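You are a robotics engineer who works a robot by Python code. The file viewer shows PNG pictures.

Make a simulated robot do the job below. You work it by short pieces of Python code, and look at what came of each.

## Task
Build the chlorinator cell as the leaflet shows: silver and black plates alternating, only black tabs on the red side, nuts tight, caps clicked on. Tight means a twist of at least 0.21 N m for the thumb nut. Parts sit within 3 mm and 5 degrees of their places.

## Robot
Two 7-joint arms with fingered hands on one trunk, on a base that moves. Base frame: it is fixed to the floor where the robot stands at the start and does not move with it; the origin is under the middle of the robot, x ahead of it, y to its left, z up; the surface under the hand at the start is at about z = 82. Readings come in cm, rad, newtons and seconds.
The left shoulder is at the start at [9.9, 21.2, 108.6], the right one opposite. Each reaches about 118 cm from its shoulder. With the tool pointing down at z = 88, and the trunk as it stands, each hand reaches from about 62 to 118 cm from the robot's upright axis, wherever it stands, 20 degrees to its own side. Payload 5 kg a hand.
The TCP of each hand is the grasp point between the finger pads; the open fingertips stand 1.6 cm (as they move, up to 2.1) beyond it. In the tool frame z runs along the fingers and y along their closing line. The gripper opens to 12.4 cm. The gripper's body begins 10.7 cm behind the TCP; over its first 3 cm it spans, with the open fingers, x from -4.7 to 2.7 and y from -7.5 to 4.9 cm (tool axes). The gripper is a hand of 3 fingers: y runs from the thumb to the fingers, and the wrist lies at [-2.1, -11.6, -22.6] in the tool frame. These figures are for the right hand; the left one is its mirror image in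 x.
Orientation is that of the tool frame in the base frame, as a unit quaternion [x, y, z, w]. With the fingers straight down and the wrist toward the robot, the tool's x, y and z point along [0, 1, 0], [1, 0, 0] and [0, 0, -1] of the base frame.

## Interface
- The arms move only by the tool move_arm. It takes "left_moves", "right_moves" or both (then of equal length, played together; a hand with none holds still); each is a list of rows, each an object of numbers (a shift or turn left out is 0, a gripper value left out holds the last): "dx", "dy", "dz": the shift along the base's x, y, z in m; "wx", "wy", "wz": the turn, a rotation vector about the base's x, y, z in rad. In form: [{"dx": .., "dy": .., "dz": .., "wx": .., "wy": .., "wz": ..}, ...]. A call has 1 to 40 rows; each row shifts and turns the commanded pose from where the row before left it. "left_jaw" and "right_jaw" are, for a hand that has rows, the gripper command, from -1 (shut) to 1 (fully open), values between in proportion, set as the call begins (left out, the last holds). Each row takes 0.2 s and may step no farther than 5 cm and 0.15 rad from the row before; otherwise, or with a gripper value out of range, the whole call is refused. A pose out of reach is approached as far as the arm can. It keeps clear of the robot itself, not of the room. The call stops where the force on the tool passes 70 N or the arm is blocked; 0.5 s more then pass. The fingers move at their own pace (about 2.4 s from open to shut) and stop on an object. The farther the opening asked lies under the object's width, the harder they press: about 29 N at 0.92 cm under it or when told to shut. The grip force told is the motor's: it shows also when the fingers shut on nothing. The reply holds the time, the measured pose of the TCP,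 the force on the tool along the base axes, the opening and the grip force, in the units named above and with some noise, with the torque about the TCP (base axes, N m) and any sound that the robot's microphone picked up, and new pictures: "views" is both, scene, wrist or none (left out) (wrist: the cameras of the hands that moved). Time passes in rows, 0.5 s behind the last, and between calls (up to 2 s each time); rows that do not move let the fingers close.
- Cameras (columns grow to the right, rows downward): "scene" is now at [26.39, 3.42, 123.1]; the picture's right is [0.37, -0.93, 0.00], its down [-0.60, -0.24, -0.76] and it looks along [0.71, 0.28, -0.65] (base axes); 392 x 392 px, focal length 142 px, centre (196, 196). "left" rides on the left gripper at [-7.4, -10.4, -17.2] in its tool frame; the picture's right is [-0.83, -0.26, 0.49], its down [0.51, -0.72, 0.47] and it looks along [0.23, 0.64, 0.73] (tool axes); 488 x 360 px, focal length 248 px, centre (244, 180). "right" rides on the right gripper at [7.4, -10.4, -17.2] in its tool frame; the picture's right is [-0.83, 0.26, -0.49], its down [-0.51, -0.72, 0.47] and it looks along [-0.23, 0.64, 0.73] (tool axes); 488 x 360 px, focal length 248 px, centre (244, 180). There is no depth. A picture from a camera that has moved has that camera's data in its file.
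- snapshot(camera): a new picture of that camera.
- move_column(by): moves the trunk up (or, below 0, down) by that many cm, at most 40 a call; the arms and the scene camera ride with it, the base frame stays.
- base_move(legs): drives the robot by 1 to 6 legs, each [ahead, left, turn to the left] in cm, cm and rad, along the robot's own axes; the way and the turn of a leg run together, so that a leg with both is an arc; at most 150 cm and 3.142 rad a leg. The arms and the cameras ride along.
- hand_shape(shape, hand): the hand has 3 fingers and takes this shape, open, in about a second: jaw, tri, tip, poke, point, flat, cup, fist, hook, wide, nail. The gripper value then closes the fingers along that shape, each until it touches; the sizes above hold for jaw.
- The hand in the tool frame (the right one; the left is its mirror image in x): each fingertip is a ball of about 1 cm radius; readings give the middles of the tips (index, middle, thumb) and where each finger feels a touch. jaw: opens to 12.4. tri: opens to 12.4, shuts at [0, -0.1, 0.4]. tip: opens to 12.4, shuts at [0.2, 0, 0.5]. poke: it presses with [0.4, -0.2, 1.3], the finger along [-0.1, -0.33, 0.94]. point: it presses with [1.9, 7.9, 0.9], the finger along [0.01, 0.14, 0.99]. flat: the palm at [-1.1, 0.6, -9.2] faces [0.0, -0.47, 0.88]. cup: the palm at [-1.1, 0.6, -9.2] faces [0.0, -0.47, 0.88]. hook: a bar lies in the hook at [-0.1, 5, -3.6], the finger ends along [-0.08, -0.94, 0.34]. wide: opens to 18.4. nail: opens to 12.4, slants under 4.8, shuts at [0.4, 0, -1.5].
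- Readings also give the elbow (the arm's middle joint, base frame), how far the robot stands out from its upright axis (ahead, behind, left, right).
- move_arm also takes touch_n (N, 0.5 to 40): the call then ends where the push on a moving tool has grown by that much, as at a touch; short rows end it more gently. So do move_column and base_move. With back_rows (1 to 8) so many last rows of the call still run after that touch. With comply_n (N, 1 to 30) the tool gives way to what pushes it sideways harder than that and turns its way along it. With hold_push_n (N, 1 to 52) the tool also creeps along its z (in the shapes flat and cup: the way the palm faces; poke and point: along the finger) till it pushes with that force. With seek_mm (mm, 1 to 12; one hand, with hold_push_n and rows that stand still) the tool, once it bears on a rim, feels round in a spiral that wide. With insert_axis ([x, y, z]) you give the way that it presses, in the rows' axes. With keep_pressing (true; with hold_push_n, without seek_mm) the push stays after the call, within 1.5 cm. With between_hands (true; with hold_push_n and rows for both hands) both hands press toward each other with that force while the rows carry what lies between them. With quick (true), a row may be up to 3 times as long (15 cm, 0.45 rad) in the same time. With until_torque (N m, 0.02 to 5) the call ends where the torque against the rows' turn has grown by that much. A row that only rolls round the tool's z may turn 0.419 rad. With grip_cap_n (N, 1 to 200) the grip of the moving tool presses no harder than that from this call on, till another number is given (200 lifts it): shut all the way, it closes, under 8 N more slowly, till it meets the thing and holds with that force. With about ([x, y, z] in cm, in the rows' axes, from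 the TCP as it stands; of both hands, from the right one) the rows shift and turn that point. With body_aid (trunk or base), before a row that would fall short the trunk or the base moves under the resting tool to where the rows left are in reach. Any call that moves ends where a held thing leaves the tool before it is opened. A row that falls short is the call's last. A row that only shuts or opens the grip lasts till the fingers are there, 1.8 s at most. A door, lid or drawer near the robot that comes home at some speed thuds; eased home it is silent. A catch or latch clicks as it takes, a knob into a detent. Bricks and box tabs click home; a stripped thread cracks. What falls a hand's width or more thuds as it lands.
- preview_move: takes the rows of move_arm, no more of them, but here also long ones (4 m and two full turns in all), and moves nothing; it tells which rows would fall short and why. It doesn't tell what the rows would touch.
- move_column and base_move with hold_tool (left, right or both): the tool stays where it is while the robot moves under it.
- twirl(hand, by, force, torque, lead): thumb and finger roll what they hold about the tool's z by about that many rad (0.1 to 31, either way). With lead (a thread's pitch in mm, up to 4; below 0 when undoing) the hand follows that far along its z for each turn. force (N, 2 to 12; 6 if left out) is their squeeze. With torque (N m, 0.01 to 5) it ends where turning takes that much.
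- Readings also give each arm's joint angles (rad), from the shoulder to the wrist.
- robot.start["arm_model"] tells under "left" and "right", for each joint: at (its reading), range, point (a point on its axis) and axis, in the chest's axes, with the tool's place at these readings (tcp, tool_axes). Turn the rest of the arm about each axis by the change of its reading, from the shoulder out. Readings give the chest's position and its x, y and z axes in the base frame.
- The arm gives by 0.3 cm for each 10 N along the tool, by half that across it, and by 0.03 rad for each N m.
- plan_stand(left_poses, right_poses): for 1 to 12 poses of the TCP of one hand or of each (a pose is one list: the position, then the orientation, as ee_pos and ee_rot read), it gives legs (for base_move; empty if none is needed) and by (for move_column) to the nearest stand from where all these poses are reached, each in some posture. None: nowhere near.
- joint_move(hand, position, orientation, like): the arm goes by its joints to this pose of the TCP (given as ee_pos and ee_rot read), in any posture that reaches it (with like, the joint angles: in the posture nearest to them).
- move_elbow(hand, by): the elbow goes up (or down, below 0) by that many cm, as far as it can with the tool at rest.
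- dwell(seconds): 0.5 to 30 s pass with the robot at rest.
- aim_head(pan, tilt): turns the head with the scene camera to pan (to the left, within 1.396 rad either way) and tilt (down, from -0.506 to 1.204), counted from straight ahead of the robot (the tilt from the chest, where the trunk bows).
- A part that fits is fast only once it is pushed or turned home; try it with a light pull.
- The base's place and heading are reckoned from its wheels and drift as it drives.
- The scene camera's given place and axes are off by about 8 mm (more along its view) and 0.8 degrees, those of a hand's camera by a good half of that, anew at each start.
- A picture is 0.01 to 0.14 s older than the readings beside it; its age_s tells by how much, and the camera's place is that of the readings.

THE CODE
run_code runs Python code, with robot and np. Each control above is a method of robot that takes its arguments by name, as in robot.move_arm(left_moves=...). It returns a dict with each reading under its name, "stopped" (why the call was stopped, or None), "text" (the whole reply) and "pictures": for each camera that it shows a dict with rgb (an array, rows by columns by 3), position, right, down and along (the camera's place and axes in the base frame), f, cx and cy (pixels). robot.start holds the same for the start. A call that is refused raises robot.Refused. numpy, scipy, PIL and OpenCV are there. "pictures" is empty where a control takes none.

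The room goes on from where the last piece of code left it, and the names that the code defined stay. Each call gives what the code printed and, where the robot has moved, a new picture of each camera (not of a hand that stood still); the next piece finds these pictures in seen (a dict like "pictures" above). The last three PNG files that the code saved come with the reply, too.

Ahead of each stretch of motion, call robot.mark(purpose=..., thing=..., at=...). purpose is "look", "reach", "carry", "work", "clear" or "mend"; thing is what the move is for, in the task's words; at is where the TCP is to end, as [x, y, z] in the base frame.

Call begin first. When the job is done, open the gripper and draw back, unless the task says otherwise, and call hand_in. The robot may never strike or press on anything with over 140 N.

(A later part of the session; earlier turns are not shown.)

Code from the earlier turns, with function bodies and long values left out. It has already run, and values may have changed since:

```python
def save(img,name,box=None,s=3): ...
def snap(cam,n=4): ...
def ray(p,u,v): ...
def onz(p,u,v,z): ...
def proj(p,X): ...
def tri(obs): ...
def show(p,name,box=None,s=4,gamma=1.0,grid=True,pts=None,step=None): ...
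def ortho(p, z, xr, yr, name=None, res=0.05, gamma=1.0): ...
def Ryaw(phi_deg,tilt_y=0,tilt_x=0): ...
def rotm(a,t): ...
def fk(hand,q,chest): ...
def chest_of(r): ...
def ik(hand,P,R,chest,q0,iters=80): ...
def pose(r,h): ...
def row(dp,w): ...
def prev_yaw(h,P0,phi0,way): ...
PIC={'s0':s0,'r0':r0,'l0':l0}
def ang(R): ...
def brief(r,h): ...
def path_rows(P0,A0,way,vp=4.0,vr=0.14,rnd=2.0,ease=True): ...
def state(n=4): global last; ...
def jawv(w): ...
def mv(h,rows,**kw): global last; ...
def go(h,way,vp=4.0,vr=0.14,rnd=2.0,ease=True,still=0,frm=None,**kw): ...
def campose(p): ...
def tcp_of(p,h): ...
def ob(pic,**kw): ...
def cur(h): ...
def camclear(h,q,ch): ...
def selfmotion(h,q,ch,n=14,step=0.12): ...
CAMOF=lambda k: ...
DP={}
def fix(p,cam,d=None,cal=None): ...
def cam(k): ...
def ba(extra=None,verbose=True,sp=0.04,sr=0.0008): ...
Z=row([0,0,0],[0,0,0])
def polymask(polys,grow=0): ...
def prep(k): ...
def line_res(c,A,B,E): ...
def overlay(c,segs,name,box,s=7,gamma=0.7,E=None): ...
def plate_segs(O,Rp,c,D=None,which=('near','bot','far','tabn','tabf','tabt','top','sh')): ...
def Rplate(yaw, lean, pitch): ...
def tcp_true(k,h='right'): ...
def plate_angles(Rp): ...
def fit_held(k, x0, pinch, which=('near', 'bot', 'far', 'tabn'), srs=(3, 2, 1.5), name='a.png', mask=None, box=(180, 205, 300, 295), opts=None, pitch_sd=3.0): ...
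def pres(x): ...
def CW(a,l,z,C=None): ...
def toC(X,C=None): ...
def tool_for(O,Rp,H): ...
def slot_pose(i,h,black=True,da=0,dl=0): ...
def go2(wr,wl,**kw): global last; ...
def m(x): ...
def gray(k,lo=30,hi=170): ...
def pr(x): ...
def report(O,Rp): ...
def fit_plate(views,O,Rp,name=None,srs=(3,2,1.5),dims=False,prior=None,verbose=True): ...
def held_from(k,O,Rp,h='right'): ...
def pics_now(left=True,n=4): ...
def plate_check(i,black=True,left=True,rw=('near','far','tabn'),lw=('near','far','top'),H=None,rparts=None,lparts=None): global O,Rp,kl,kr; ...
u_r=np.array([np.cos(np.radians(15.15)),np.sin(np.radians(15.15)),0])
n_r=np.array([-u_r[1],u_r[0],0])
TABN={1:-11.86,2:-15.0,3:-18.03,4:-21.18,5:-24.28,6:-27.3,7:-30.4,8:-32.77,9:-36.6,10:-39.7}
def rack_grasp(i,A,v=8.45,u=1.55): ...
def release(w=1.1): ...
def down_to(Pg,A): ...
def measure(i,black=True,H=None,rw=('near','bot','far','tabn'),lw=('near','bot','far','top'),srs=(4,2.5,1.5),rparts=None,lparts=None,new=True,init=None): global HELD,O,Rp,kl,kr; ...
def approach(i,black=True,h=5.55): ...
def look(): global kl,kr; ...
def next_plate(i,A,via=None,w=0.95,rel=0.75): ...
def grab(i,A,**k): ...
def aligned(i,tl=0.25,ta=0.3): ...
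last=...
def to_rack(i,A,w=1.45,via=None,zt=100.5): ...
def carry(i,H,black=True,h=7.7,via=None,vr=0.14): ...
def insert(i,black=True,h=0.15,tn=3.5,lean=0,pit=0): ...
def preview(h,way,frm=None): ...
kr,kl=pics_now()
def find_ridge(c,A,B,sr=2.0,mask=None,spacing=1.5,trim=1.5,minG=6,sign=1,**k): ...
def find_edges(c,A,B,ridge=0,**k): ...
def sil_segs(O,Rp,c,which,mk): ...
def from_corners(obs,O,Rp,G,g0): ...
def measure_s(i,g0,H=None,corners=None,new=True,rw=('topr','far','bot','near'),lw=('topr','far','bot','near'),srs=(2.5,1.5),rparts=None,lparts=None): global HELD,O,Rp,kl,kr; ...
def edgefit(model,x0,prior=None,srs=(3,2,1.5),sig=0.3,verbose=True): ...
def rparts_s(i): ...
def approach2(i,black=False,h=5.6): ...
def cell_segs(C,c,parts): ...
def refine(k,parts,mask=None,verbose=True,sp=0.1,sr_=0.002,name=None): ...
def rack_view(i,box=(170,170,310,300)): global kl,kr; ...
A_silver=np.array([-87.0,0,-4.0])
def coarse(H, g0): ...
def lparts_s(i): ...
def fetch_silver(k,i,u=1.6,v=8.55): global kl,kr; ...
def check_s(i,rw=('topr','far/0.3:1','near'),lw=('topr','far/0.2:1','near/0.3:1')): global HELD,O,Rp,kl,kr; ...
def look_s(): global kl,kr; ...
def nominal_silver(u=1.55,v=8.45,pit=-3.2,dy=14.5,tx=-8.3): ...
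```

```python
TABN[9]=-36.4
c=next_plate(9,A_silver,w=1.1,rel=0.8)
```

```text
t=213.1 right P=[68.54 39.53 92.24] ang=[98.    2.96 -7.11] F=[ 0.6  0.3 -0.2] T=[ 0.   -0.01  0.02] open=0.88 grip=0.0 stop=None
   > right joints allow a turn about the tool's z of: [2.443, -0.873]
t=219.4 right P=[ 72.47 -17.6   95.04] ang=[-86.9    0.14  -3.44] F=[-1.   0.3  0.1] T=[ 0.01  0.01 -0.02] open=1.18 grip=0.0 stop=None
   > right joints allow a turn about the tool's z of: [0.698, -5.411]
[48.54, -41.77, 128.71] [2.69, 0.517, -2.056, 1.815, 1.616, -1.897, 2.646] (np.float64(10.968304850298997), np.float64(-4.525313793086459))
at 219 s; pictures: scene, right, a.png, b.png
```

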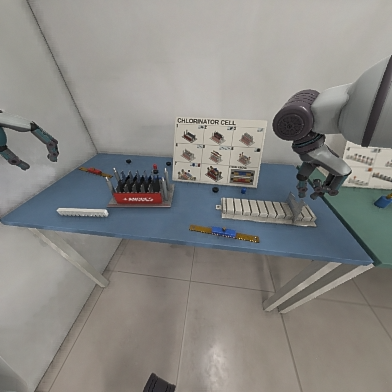

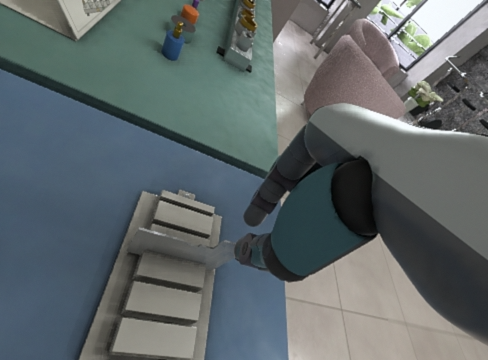

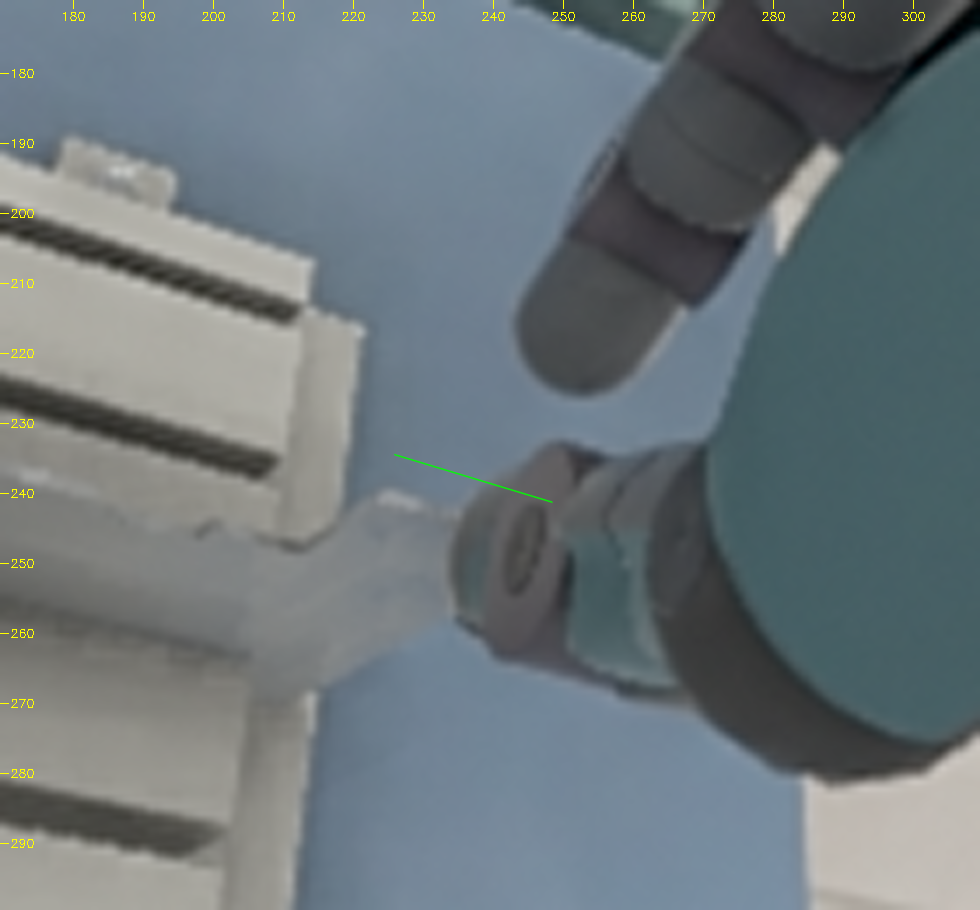

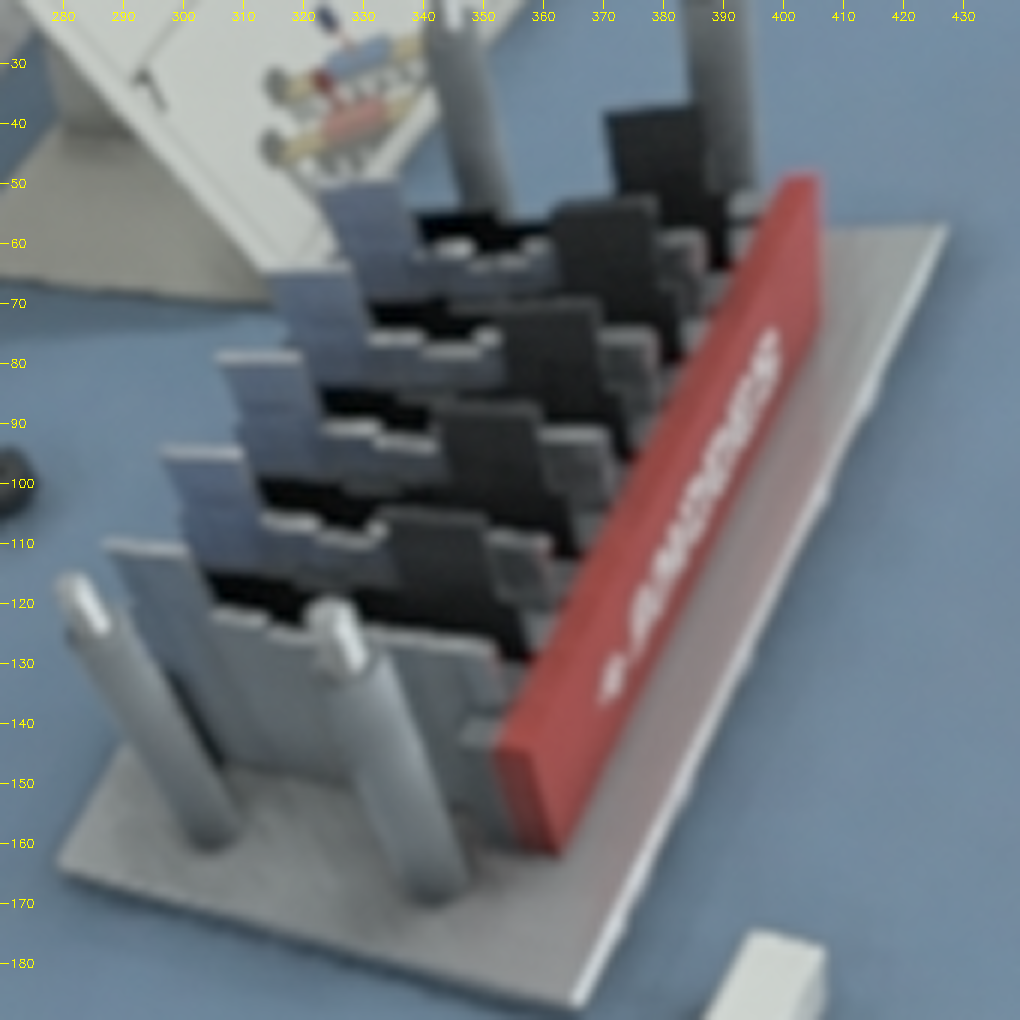

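```python
print(onz(c,224,240,92.45)@n_r,onz(c,224,240,92.45)@u_r)
TABN[9]=-36.1
_rp=rparts_s
def rparts_s(i):
    if i==1: return ['rti','rtoC','rLt','bto/0:1','T+/1:1','T-/1:1','U-/1:1','bti/1:2']
    return _rp(i)
_lp=lparts_s
def lparts_s(i): return _lp(max(i,3))
robot.mark(purpose='reach',thing='silver plate',at=[float(v) for v in rack_grasp(9,A_silver,u=2.0,v=8.7)])
try:
    g0=fetch_silver(9,1,u=2.05,v=8.75)
except Exception as e:
    import traceback; traceback.print_exc()
```

```text
-35.80674448521627 66.81627182404492
t=221.0 right P=[ 72.67 -17.55  92.39] ang=[-86.79  -0.12  -4.35] F=[-0.1  0.3 -0.2] T=[-0.03  0.02  0.01] open=1.18 grip=0.1 stop=None
   > right joints allow a turn about the tool's z of: [0.698, -5.411]
miss [-0.16  0.    0.17] [ 0.22 -0.15 -0.34]
t=222.1 right P=[ 72.68 -17.56  92.36] ang=[-86.79  -0.12  -4.35] F=[ 0.4 -0.9  0.8] T=[-0.02  0.   -0.05] open=0.06 grip=29.0 stop=None
   > right joints allow a turn about the tool's z of: [0.698, -5.411]
[[0.29, 0.88, 0.49], [-1.33, -0.42, -5.9], [-0.03, -0.6, 0.27]]
grip [1.89 8.89 0.1 ]
t=229.0 right P=[ 69.52  36.31 102.78] ang=[98.12  2.94 -7.23] F=[ 0.5 -0.1 -2.1] T=[ 0.01 -0.03  0.01] open=0.02 grip=29.4 stop=None
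   > right joints allow a turn about the tool's z of: [2.793, -1.047]
r55 dp [-0.02 -0.06  0.    0.05  0.15  0.  ] n 17 rms 0.42
l46 dp [ 0.06  0.08  0.1  -0.    0.06  0.04] n 17 rms 0.37
coarse 4.13 -3.0 -2.0 1.0
r55 dp [-0.02 -0.06  0.    0.05  0.15  0.  ] n 17 rms 0.42
l46 dp [ 0.06  0.08  0.1  -0.    0.06  0.04] n 17 rms 0.37
tab-side corner [ 4.98 -7.91 10.48] other corner [-5.   -7.36 10.68] tab top [ 3.56 -8.15 19.99] yaw-psi -3.17 lean -1.96 pitch 1.13
fit [  70.83   37.25   93.77 -159.32   -1.03    0.53] sd [0.01 0.01 0.03 0.12 0.15 0.2 ]
   edges [(31, 0.06, 0.09), (22, -0.11, 0.16), (60, 0.04, 0.22), (14, 0.09, 0.05), 0, (8, 0.77, 0.96), (30, 0.03, 0.31), (13, -0.06, 0.41)]
tab-side corner [ 5.01 -7.84 10.59] other corner [-4.98 -7.49 10.68] tab top [ 3.49 -7.96 20.08] yaw-psi -2.02 lean -1.03 pitch 0.53
grip at [ 1.83  8.81 -0.08]
at 229 s; pictures: scene, right, a.png, b.png
```

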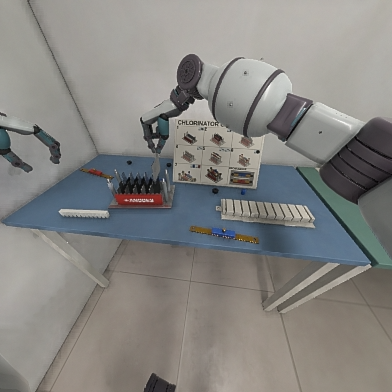

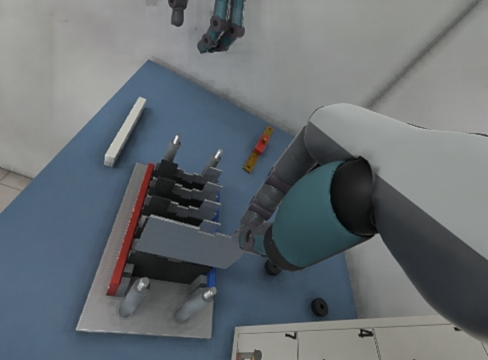

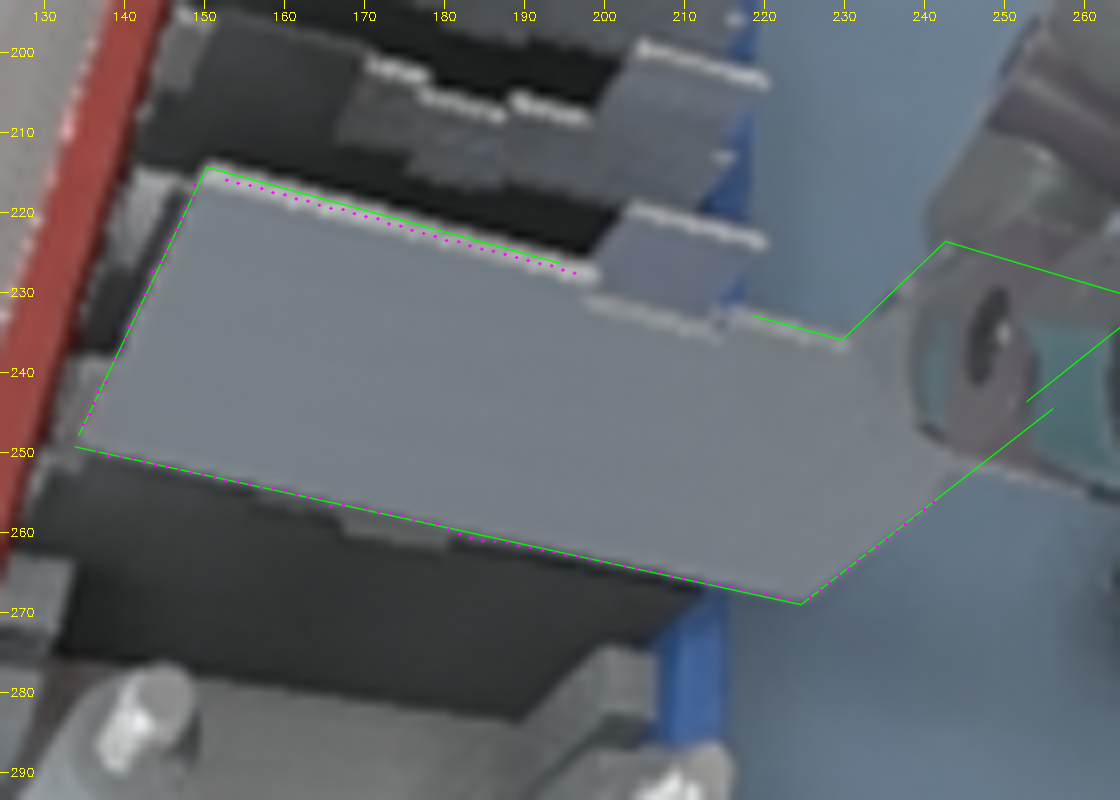

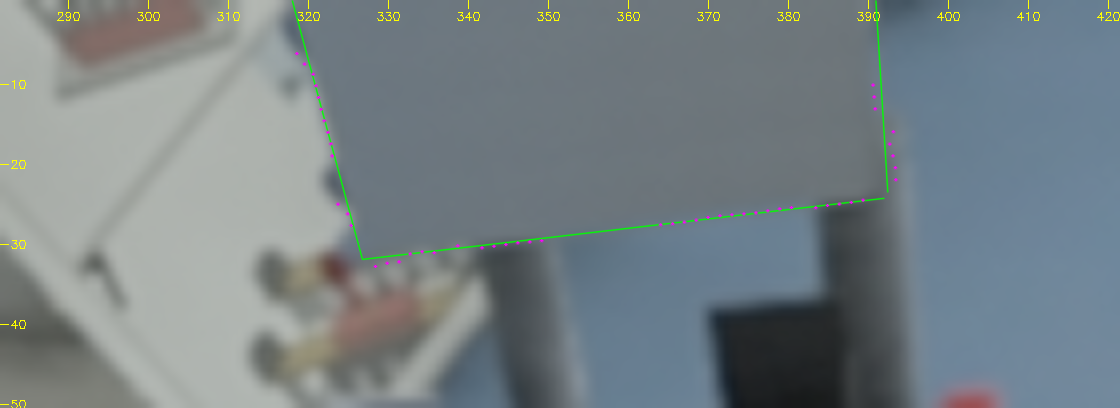

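```python
approach2(1); check_s(1); aligned(1); show(PIC[kr],'c.png',(130,180,310,340),6,0.7)
```

```text
step [-0.06 -0.08 -4.99] [ 1.97 -0.74  0.89]
t=230.7 right P=[69.46 36.11 97.76] ang=[99.68  2.44 -6.53] F=[-0.3  0.1 -0.6] T=[ 0.   -0.06 -0.02] open=0.02 grip=29.1 stop=None
   > right joints allow a turn about the tool's z of: [2.793, -1.047]
r56 dp [-0.08 -0.15  0.07 -0.01  0.11  0.04] n 15 rms 0.14
l47 dp [0.05 0.08 0.1  0.01 0.04 0.02] n 17 rms 0.34
tab-side corner [ 4.87 -8.03  5.6 ] other corner [-5.13 -7.99  5.59] tab top [ 3.26 -8.05 15.08] yaw-psi -0.26 lean -0.17 pitch -0.07
fit [  70.8    37.05   88.76 -157.69   -0.19   -0.14] sd [0.01 0.02 0.02 0.14 0.2  0.16]
   edges [(31, -0.05, 0.1), (15, -0.26, 0.24), (14, 0.08, 0.15), (16, -0.02, 0.24), (23, -0.7, 0.27), (13, -0.13, 0.23)]
tab-side corner [ 4.91 -8.01  5.58] other corner [-5.09 -7.94  5.56] tab top [ 3.28 -8.03 15.06] yaw-psi -0.39 lean -0.19 pitch -0.14
aligned True
at 231 s; pictures: scene, right, a.png, b.png, c.png
```

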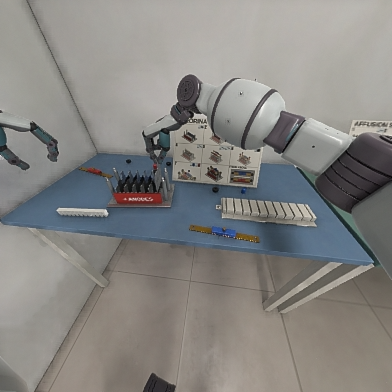

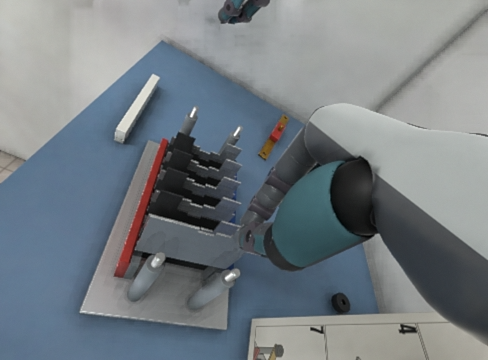

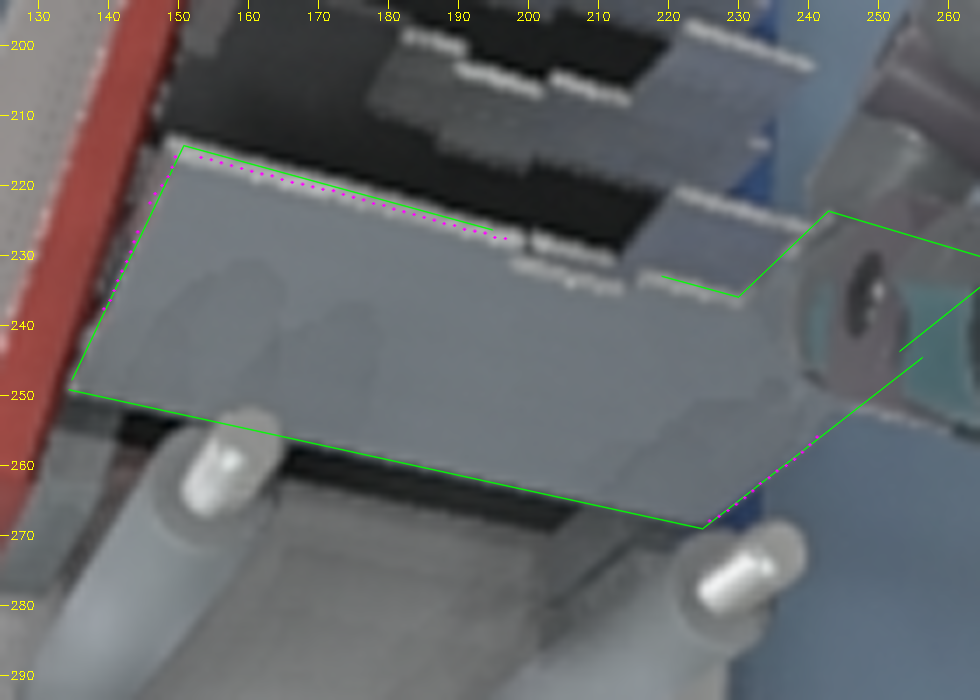

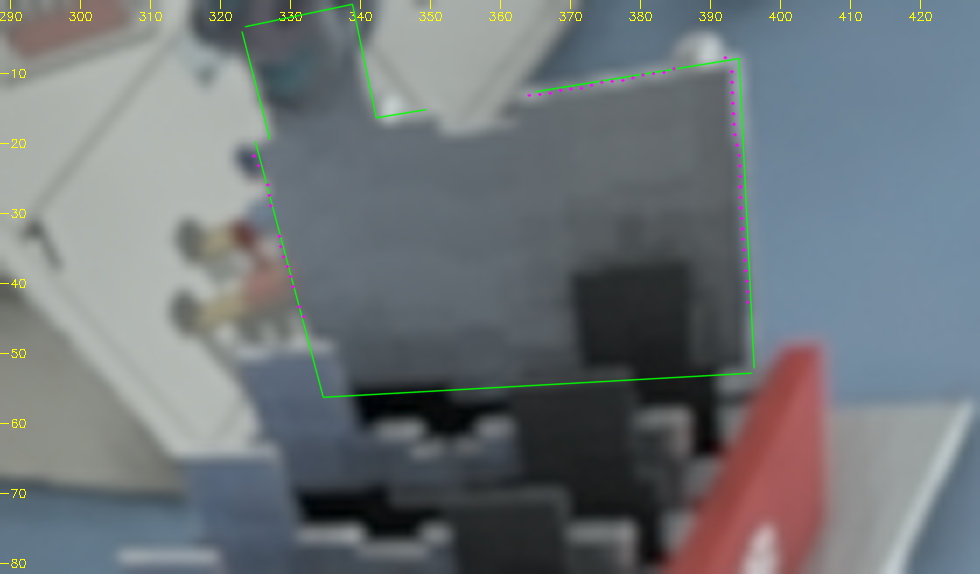

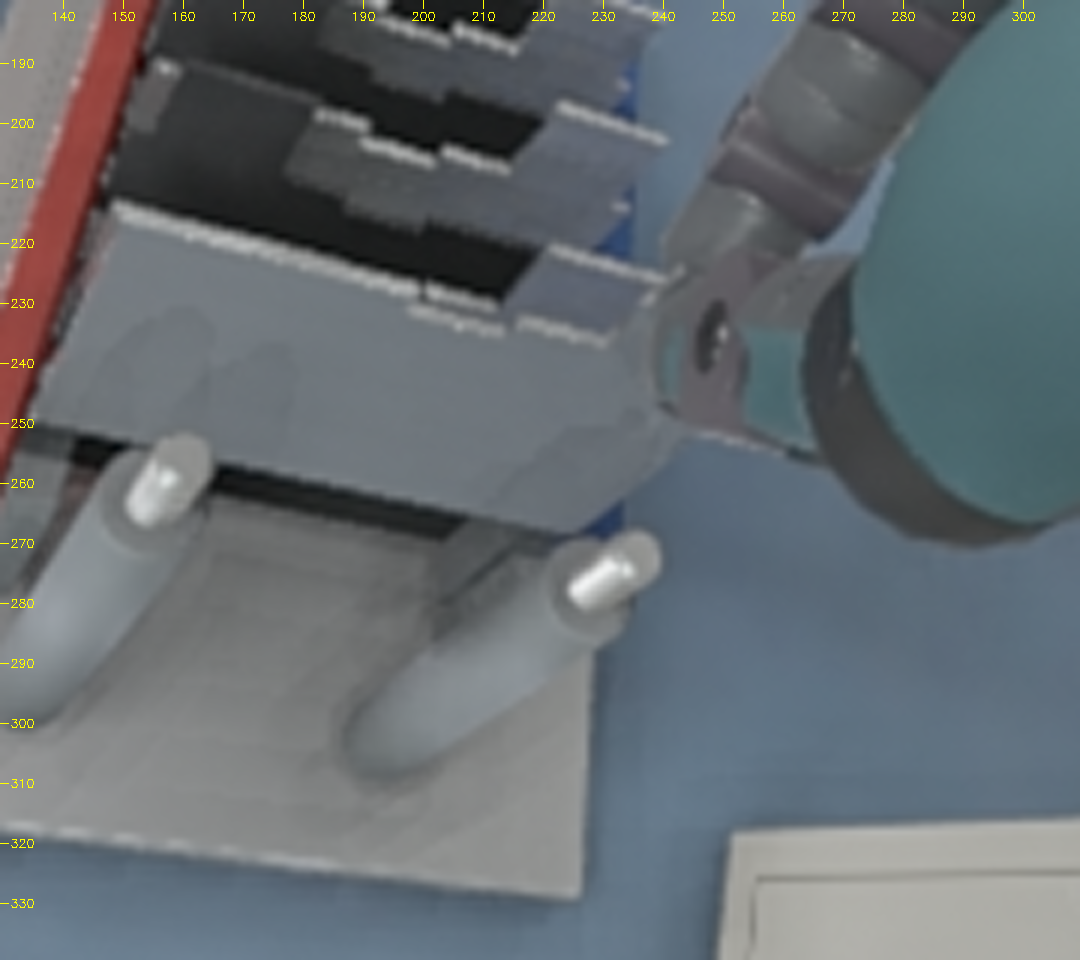

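```python
DP[kr]=DP[kr]*0.6
r=insert(1,black=False,h=1.8,tn=3); kr,kl=pics_now(n=3); show(PIC[kr],'b.png',(130,180,310,340),6,0.7); show(PIC[kl],'c.png',(270,0,420,170),7,0.7); show(snap('scene',3),'a.png',(100,110,200,210),10,0.7)
```

```text
step [ 0.05  0.02 -3.75]
t=233.2 right P=[69.33 36.17 94.08] ang=[99.68  2.44 -6.53] F=[-1.   0.  -0.4] T=[-0.02 -0.05 -0.02] open=0.02 grip=28.5 stop=None
   > right joints allow a turn about the tool's z of: [2.793, -1.047]
went down 3.8367909059113003 of 3.753804394860893
at 233 s; pictures: scene, right, b.png, c.png, a.png
```

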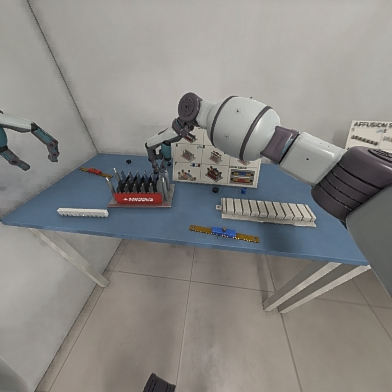

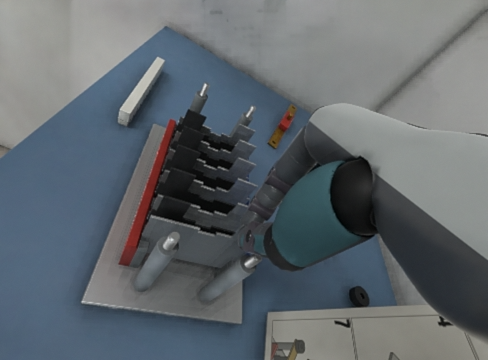

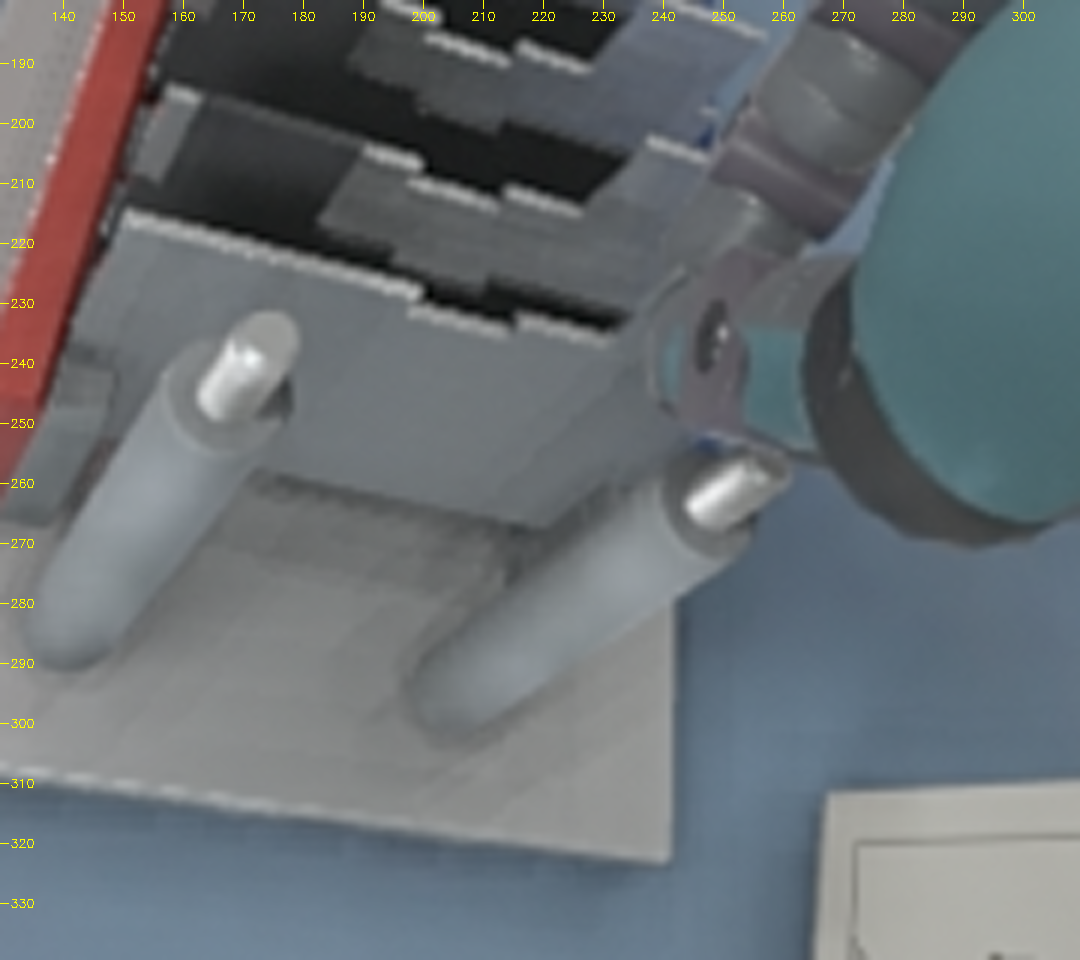

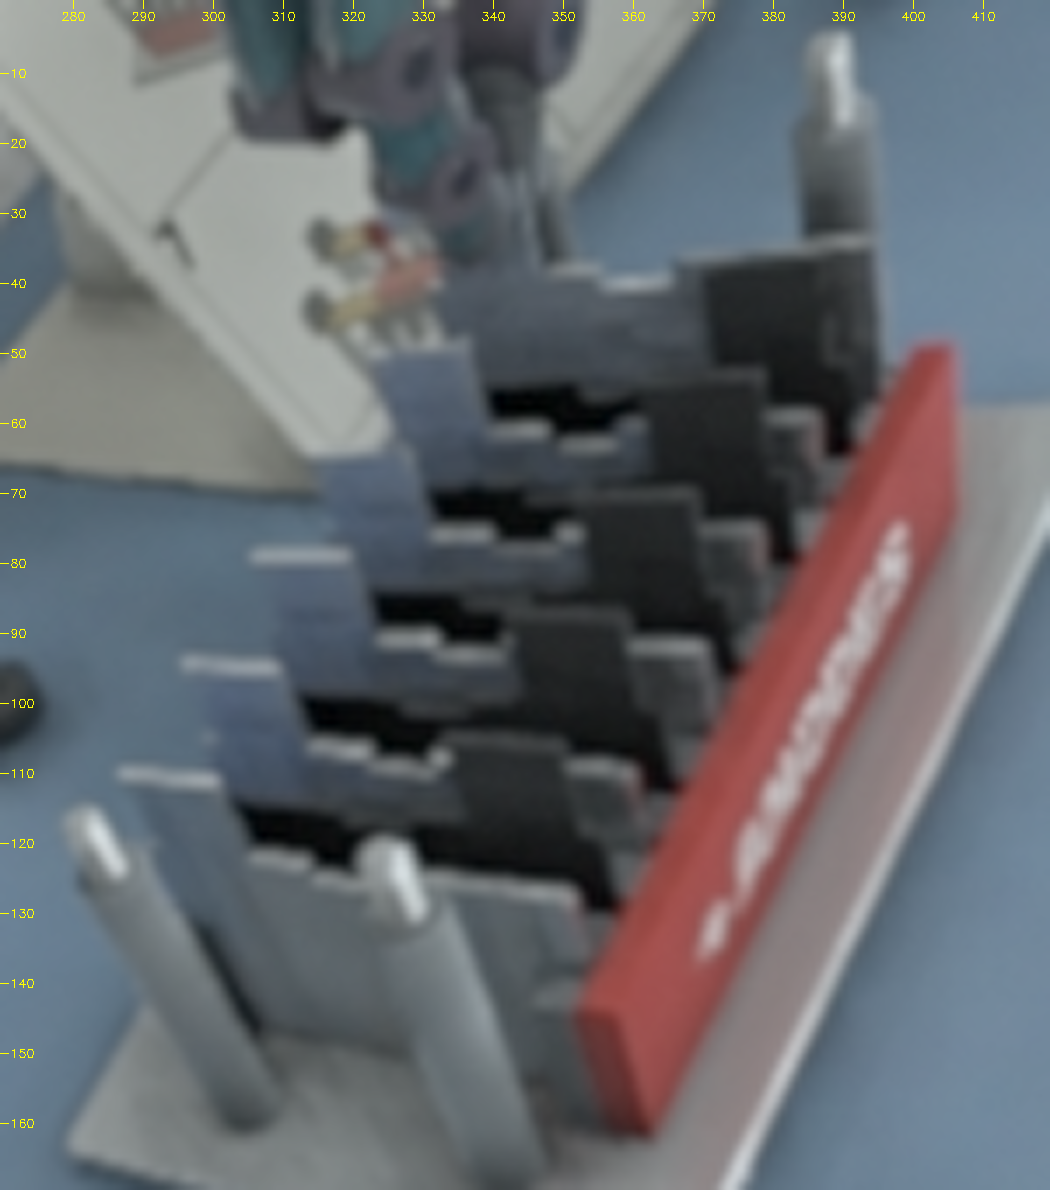

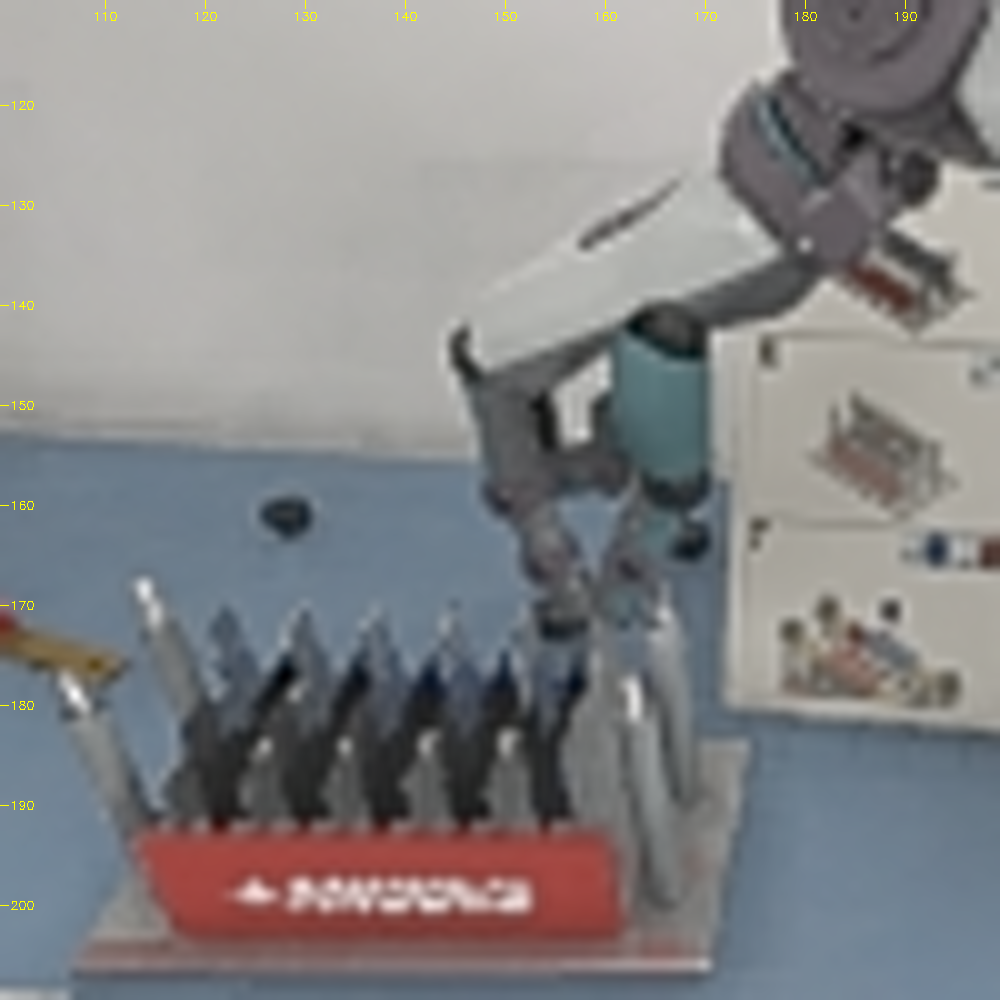

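```python
P,R=cur('right'); robot.mark(purpose='clear',thing='silver plate',at=[float(v) for v in P+[0,0,1]])
r=mv('right',[Z,row([0,0,0.2],[0,0,0]),row([0,0,0.4],[0,0,0]),row([0,0,0.4],[0,0,0])],jaw=jawv(0.75)); print(r['text'][-600:])
kr,kl=pics_now(n=5); show(PIC[kr],'b.png',(130,160,310,340),6,0.7); show(PIC[kl],'c.png',(270,0,420,170),7,0.7); print(kr,kl)
```

```text
t=235.1 right P=[69.37 36.19 95.15] ang=[99.68  2.43 -6.65] F=[-0.5  1.6  0.8] T=[ 0.02 -0.03  0.01] open=0.85 grip=0.1 stop=None
   > right joints allow a turn about the tool's z of: [2.793, -1.047]
nger_force: 0.1
right_shape: tip
right_fingertips: [[0.31, 1.2, 0.35], [-1.32, -0.26, -7.06], [0.02, -1.19, 0.24]]
right_touch: [-, -, [-0.72, -1.95, 0.67]]
right_joint angles: [2.171, -0.003, -1.395, 1.251, 1.904, -1.082, -0.548]
right_elbow: [57.5, -17.73, 109.13]
right joints allow a turn about the tool's z of: [2.793, -1.047]
trunk travel left (down, up): [-28.5, 27.8]
robot x, y, heading: [0.03, 0.29, -0.0]
stands out: [81.5, 29.6, 79.1, 27.9]
chest position: [8.12, 0.01, 110.88]
chest axes: [[0.8129, 0.0, -0.5824], [0.0001, 1.0, 0.0], [0.5824, 0.0, 0.8129]]
head pan, tilt: [0.379, 0.709]
r58 l49
at 235 s; pictures: scene, right, b.png, c.png
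```

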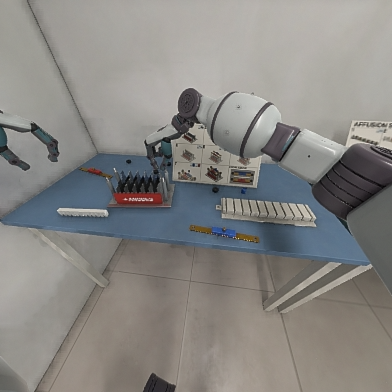

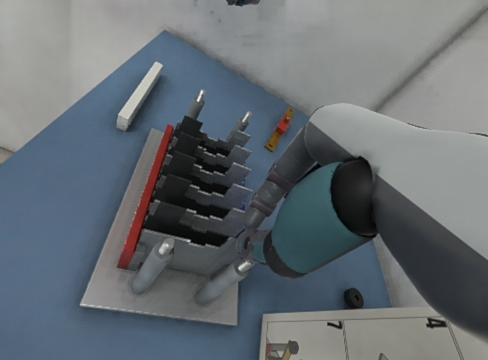

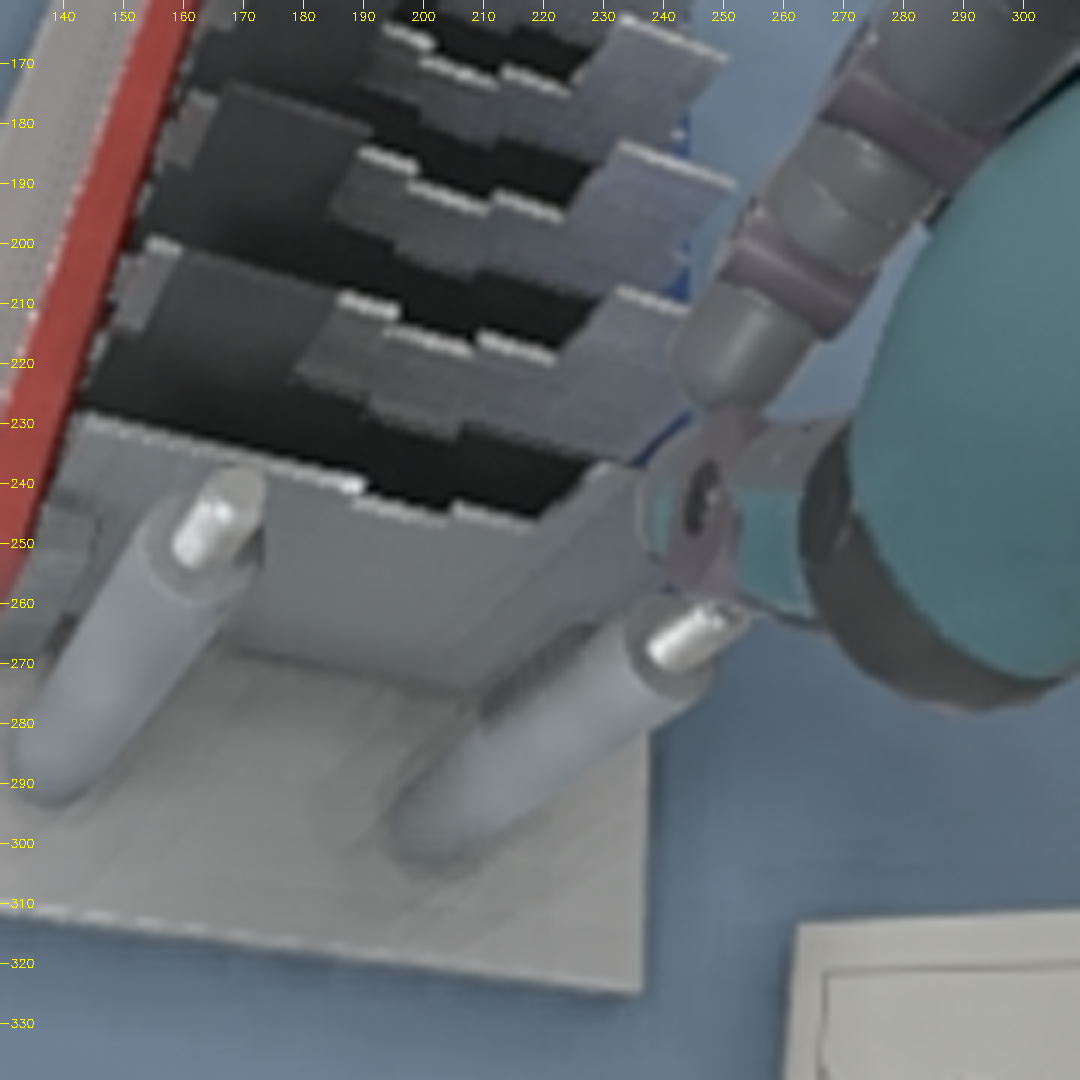

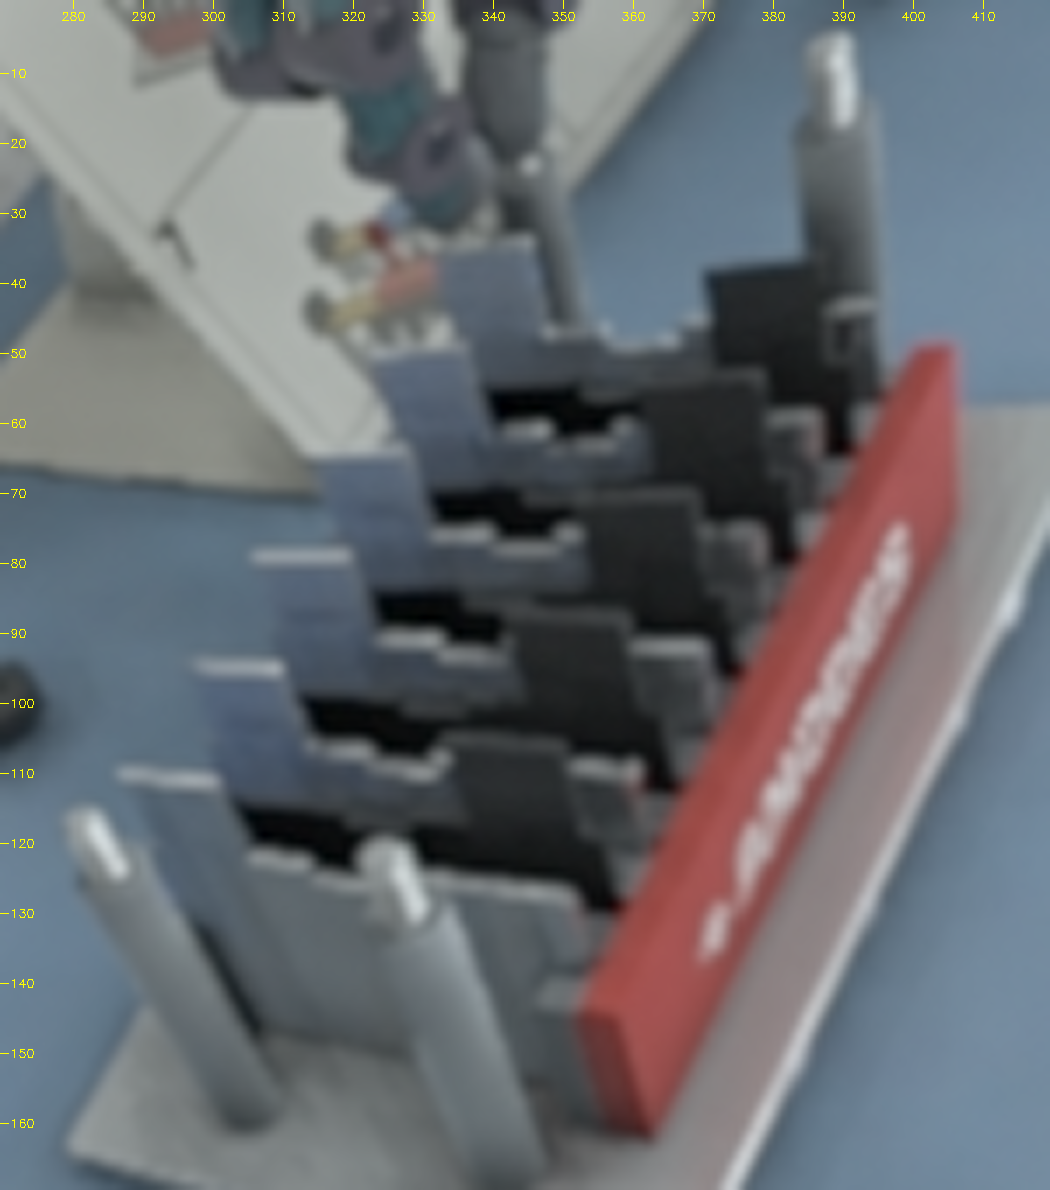

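```python
for k in PIC:
    c_=cam(k); q=proj(c_,np.array([46,60,83.5])); d=np.linalg.norm(np.array(c_['position'])-[46,60,83.5]); 
    if 0<q[0]<c_['rgb'].shape[1] and 0<q[1]<360 and (np.array([46,60,83.5])-c_['position'])@c_['along']>0: print(k,q.round(),round(d,1),np.round(c_['position']),end=' | ')
```

```text
s0 [ 77. 207.] 72.0 [ 27.   3. 123.] | l0 [365. 349.] 43.6 [ 45.  54. 127.] | r3 [274.  22.] 104.1 [ 70. -36. 116.] | r4 [290.   6.] 101.8 [ 69. -36. 109.] | r5 [289.   5.] 101.7 [ 69. -36. 109.] | r6 [272.  36.] 105.2 [ 69. -36. 120.] | r7 [204. 109.] 62.0 [ 54.  13. 123.] | r8 [159. 173.] 41.7 [ 51.  33. 115.] | l1 [346. 251.] 37.4 [ 35.  62. 119.] | r9 [166. 165.] 40.5 [ 52.  33. 113.] | l2 [346. 251.] 37.4 [ 35.  62. 119.] | r10 [172. 157.] 38.9 [ 51.  33. 111.] | l3 [346. 251.] 37.3 [ 35.  62. 119.] | r11 [181. 143.] 36.9 [ 51.  33. 108.] | l4 [346. 251.] 37.4 [ 35.  62. 119.] | r12 [212.  11.] 100.0 [ 66. -34. 111.] | l5 [346. 251.] 37.4 [ 35.  62. 119.] | r14 [166. 161.] 44.1 [ 52.  30. 115.] | l6 [346. 251.] 37.4 [ 35.  62. 119.] | r15 [165. 157.] 42.7 [ 53.  29. 112.] | l7 [346. 251.] 37.3 [ 35.  62. 119.] | r16 [176. 133.] 39.2 [ 53.  29. 107.] | l8 [346. 251.] 37.4 [ 35.  62. 119.] | r17 [207.  21.] 91.4 [ 64. -25. 111.] | l9 [347. 251.] 37.2 [ 35.  62. 119.] | r18 [166. 154.] 46.6 [ 54.  26. 115.] | l10 [346. 251.] 37.3 [ 35.  62. 119.] | r19 [170. 138.] 45.1 [ 53.  27. 113.] | l11 [345. 251.] 37.3 [ 35.  62. 119.] | r20 [181. 116.] 41.5 [ 53.  27. 108.] | l12 [346. 250.] 37.3 [ 35.  62. 119.] | r21 [205.  26.] 88.6 [ 63. -23. 111.] | l13 [346. 250.] 37.3 [ 35.  62. 119.] | r22 [171. 138.] 48.8 [ 54.  24. 115.] | l14 [344. 250.] 37.4 [ 35.  61. 119.] | r23 [167. 123.] 47.1 [ 54.  24. 112.] | l15 [346. 251.] 37.3 [ 35.  62. 119.] | r24 [167. 123.] 47.0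 [ 54.  24. 112.] | l16 [346. 251.] 37.3 [ 35.  62. 119.] | r25 [183. 101.] 43.9 [ 54.  24. 107.] | l17 [345. 251.] 37.3 [ 35.  61. 119.] | r26 [204.  37.] 79.4 [ 60. -13. 111.] | l18 [345. 252.] 37.3 [ 35.  61. 119.] | r27 [167. 121.] 51.0 [ 55.  21. 115.] | l19 [346. 251.] 37.3 [ 35.  62. 119.] | rposts [167. 121.] 51.0 [ 55.  21. 115.] | r28 [177. 116.] 50.0 [ 56.  21. 113.] | l20 [346. 251.] 37.3 [ 35.  62. 119.] | r29 [196.  79.] 46.1 [ 55.  22. 109.] | l21 [345. 251.] 37.3 [ 35.  61. 119.] | l22 [345. 251.] 37.3 [ 35.  61. 119.] | r32 [122. 182.] 42.9 [ 57.  37. 118.] | l23 [346. 251.] 37.3 [ 35.  62. 119.] | r33 [115. 173.] 39.5 [ 57.  38. 115.] | l24 [346. 251.] 37.3 [ 35.  62. 119.] | r34 [118. 157.] 36.8 [ 57.  38. 111.] | l25 [346. 251.] 37.3 [ 35.  62. 119.] | r35 [119. 155.] 36.9 [ 57.  38. 111.] | l26 [345. 251.] 37.3 [ 35.  62. 119.] | r36 [116. 156.] 37.0 [ 57.  38. 111.] | l27 [345. 251.] 37.3 [ 35.  62. 119.] | l28 [345. 251.] 37.2 [ 35.  61. 119.] | r38 [116. 171.] 45.2 [ 58.  35. 119.] | l29 [346. 251.] 37.3 [ 35.  62. 119.] | r39 [130. 152.] 42.1 [ 60.  35. 114.] | l30 [346. 251.] 37.3 [ 35.  62. 119.] | r40 [133. 124.] 38.3 [ 60.  35. 109.] | l31 [345. 251.] 37.3 [ 35.  62. 119.] | l32 [345. 251.] 37.3 [ 35.  61. 119.] | r42 [130. 160.] 48.2 [ 61.  31. 119.] | l33 [346. 251.] 37.4 [ 35.  62. 119.] | r43 [136. 136.] 44.3 [ 61.  32. 114.] | l34 [346. 251.] 37.3 [ 35.  62. 119.] | r44 [143. 109.] 40.9 [ 61.  31. 109.] | l35 [345. 251.] 37.3 [ 35.  61. 119.] | l36 [345. 251.] 37.3 [ 35.  61. 119.] | r46 [137. 147.] 50.1 [ 62.  28. 119.] | l37 [346. 251.] 37.3 [ 35.  62. 119.] | r47 [141. 123.] 46.7 [ 62.  29. 114.] | l38 [346. 251.] 37.4 [ 35.  62. 119.] | r48 [147.  97.] 43.4 [ 62.  29. 109.] | l39 [345. 251.] 37.3 [ 35.  62. 119.] | l40 [345. 251.] 37.3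 [ 35.  62. 119.] | l41 [345. 251.] 37.3 [ 35.  62. 119.] | r51 [138. 135.] 52.6 [ 63.  25. 119.] | l42 [346. 251.] 37.3 [ 35.  62. 119.] | r52 [143. 114.] 49.2 [ 63.  26. 114.] | l43 [346. 251.] 37.4 [ 35.  62. 119.] | r53 [148.  86.] 45.9 [ 64.  26. 109.] | l44 [345. 251.] 37.3 [ 35.  61. 119.] | l45 [345. 251.] 37.3 [ 35.  62. 119.] | r55 [143. 125.] 55.0 [ 64.  23. 119.] | l46 [346. 251.] 37.4 [ 35.  62. 119.] | r56 [155. 103.] 52.0 [ 64.  22. 114.] | l47 [346. 251.] 37.4 [ 35.  62. 119.] | r57 [160.  85.] 49.9 [ 65.  22. 111.] | l48 [345. 250.] 37.4 [ 35.  62. 119.] | r58 [158.  90.] 50.4 [ 65.  22. 112.] | l49 [346. 250.] 37.4 [ 35.  62. 119.] |
at 235 s; pictures: none, as the robot has not moved
```

```python
show(PIC['l49'],'a.png',(270,160,430,360),6,0.9); show(PIC['r34'],'b.png',(70,90,180,230),8,0.9); sc=snap('scene',6); show(sc,'c.png',(45,190,125,230),14,0.9)
```

```text
at 235 s; pictures: a.png, b.png, c.png
```

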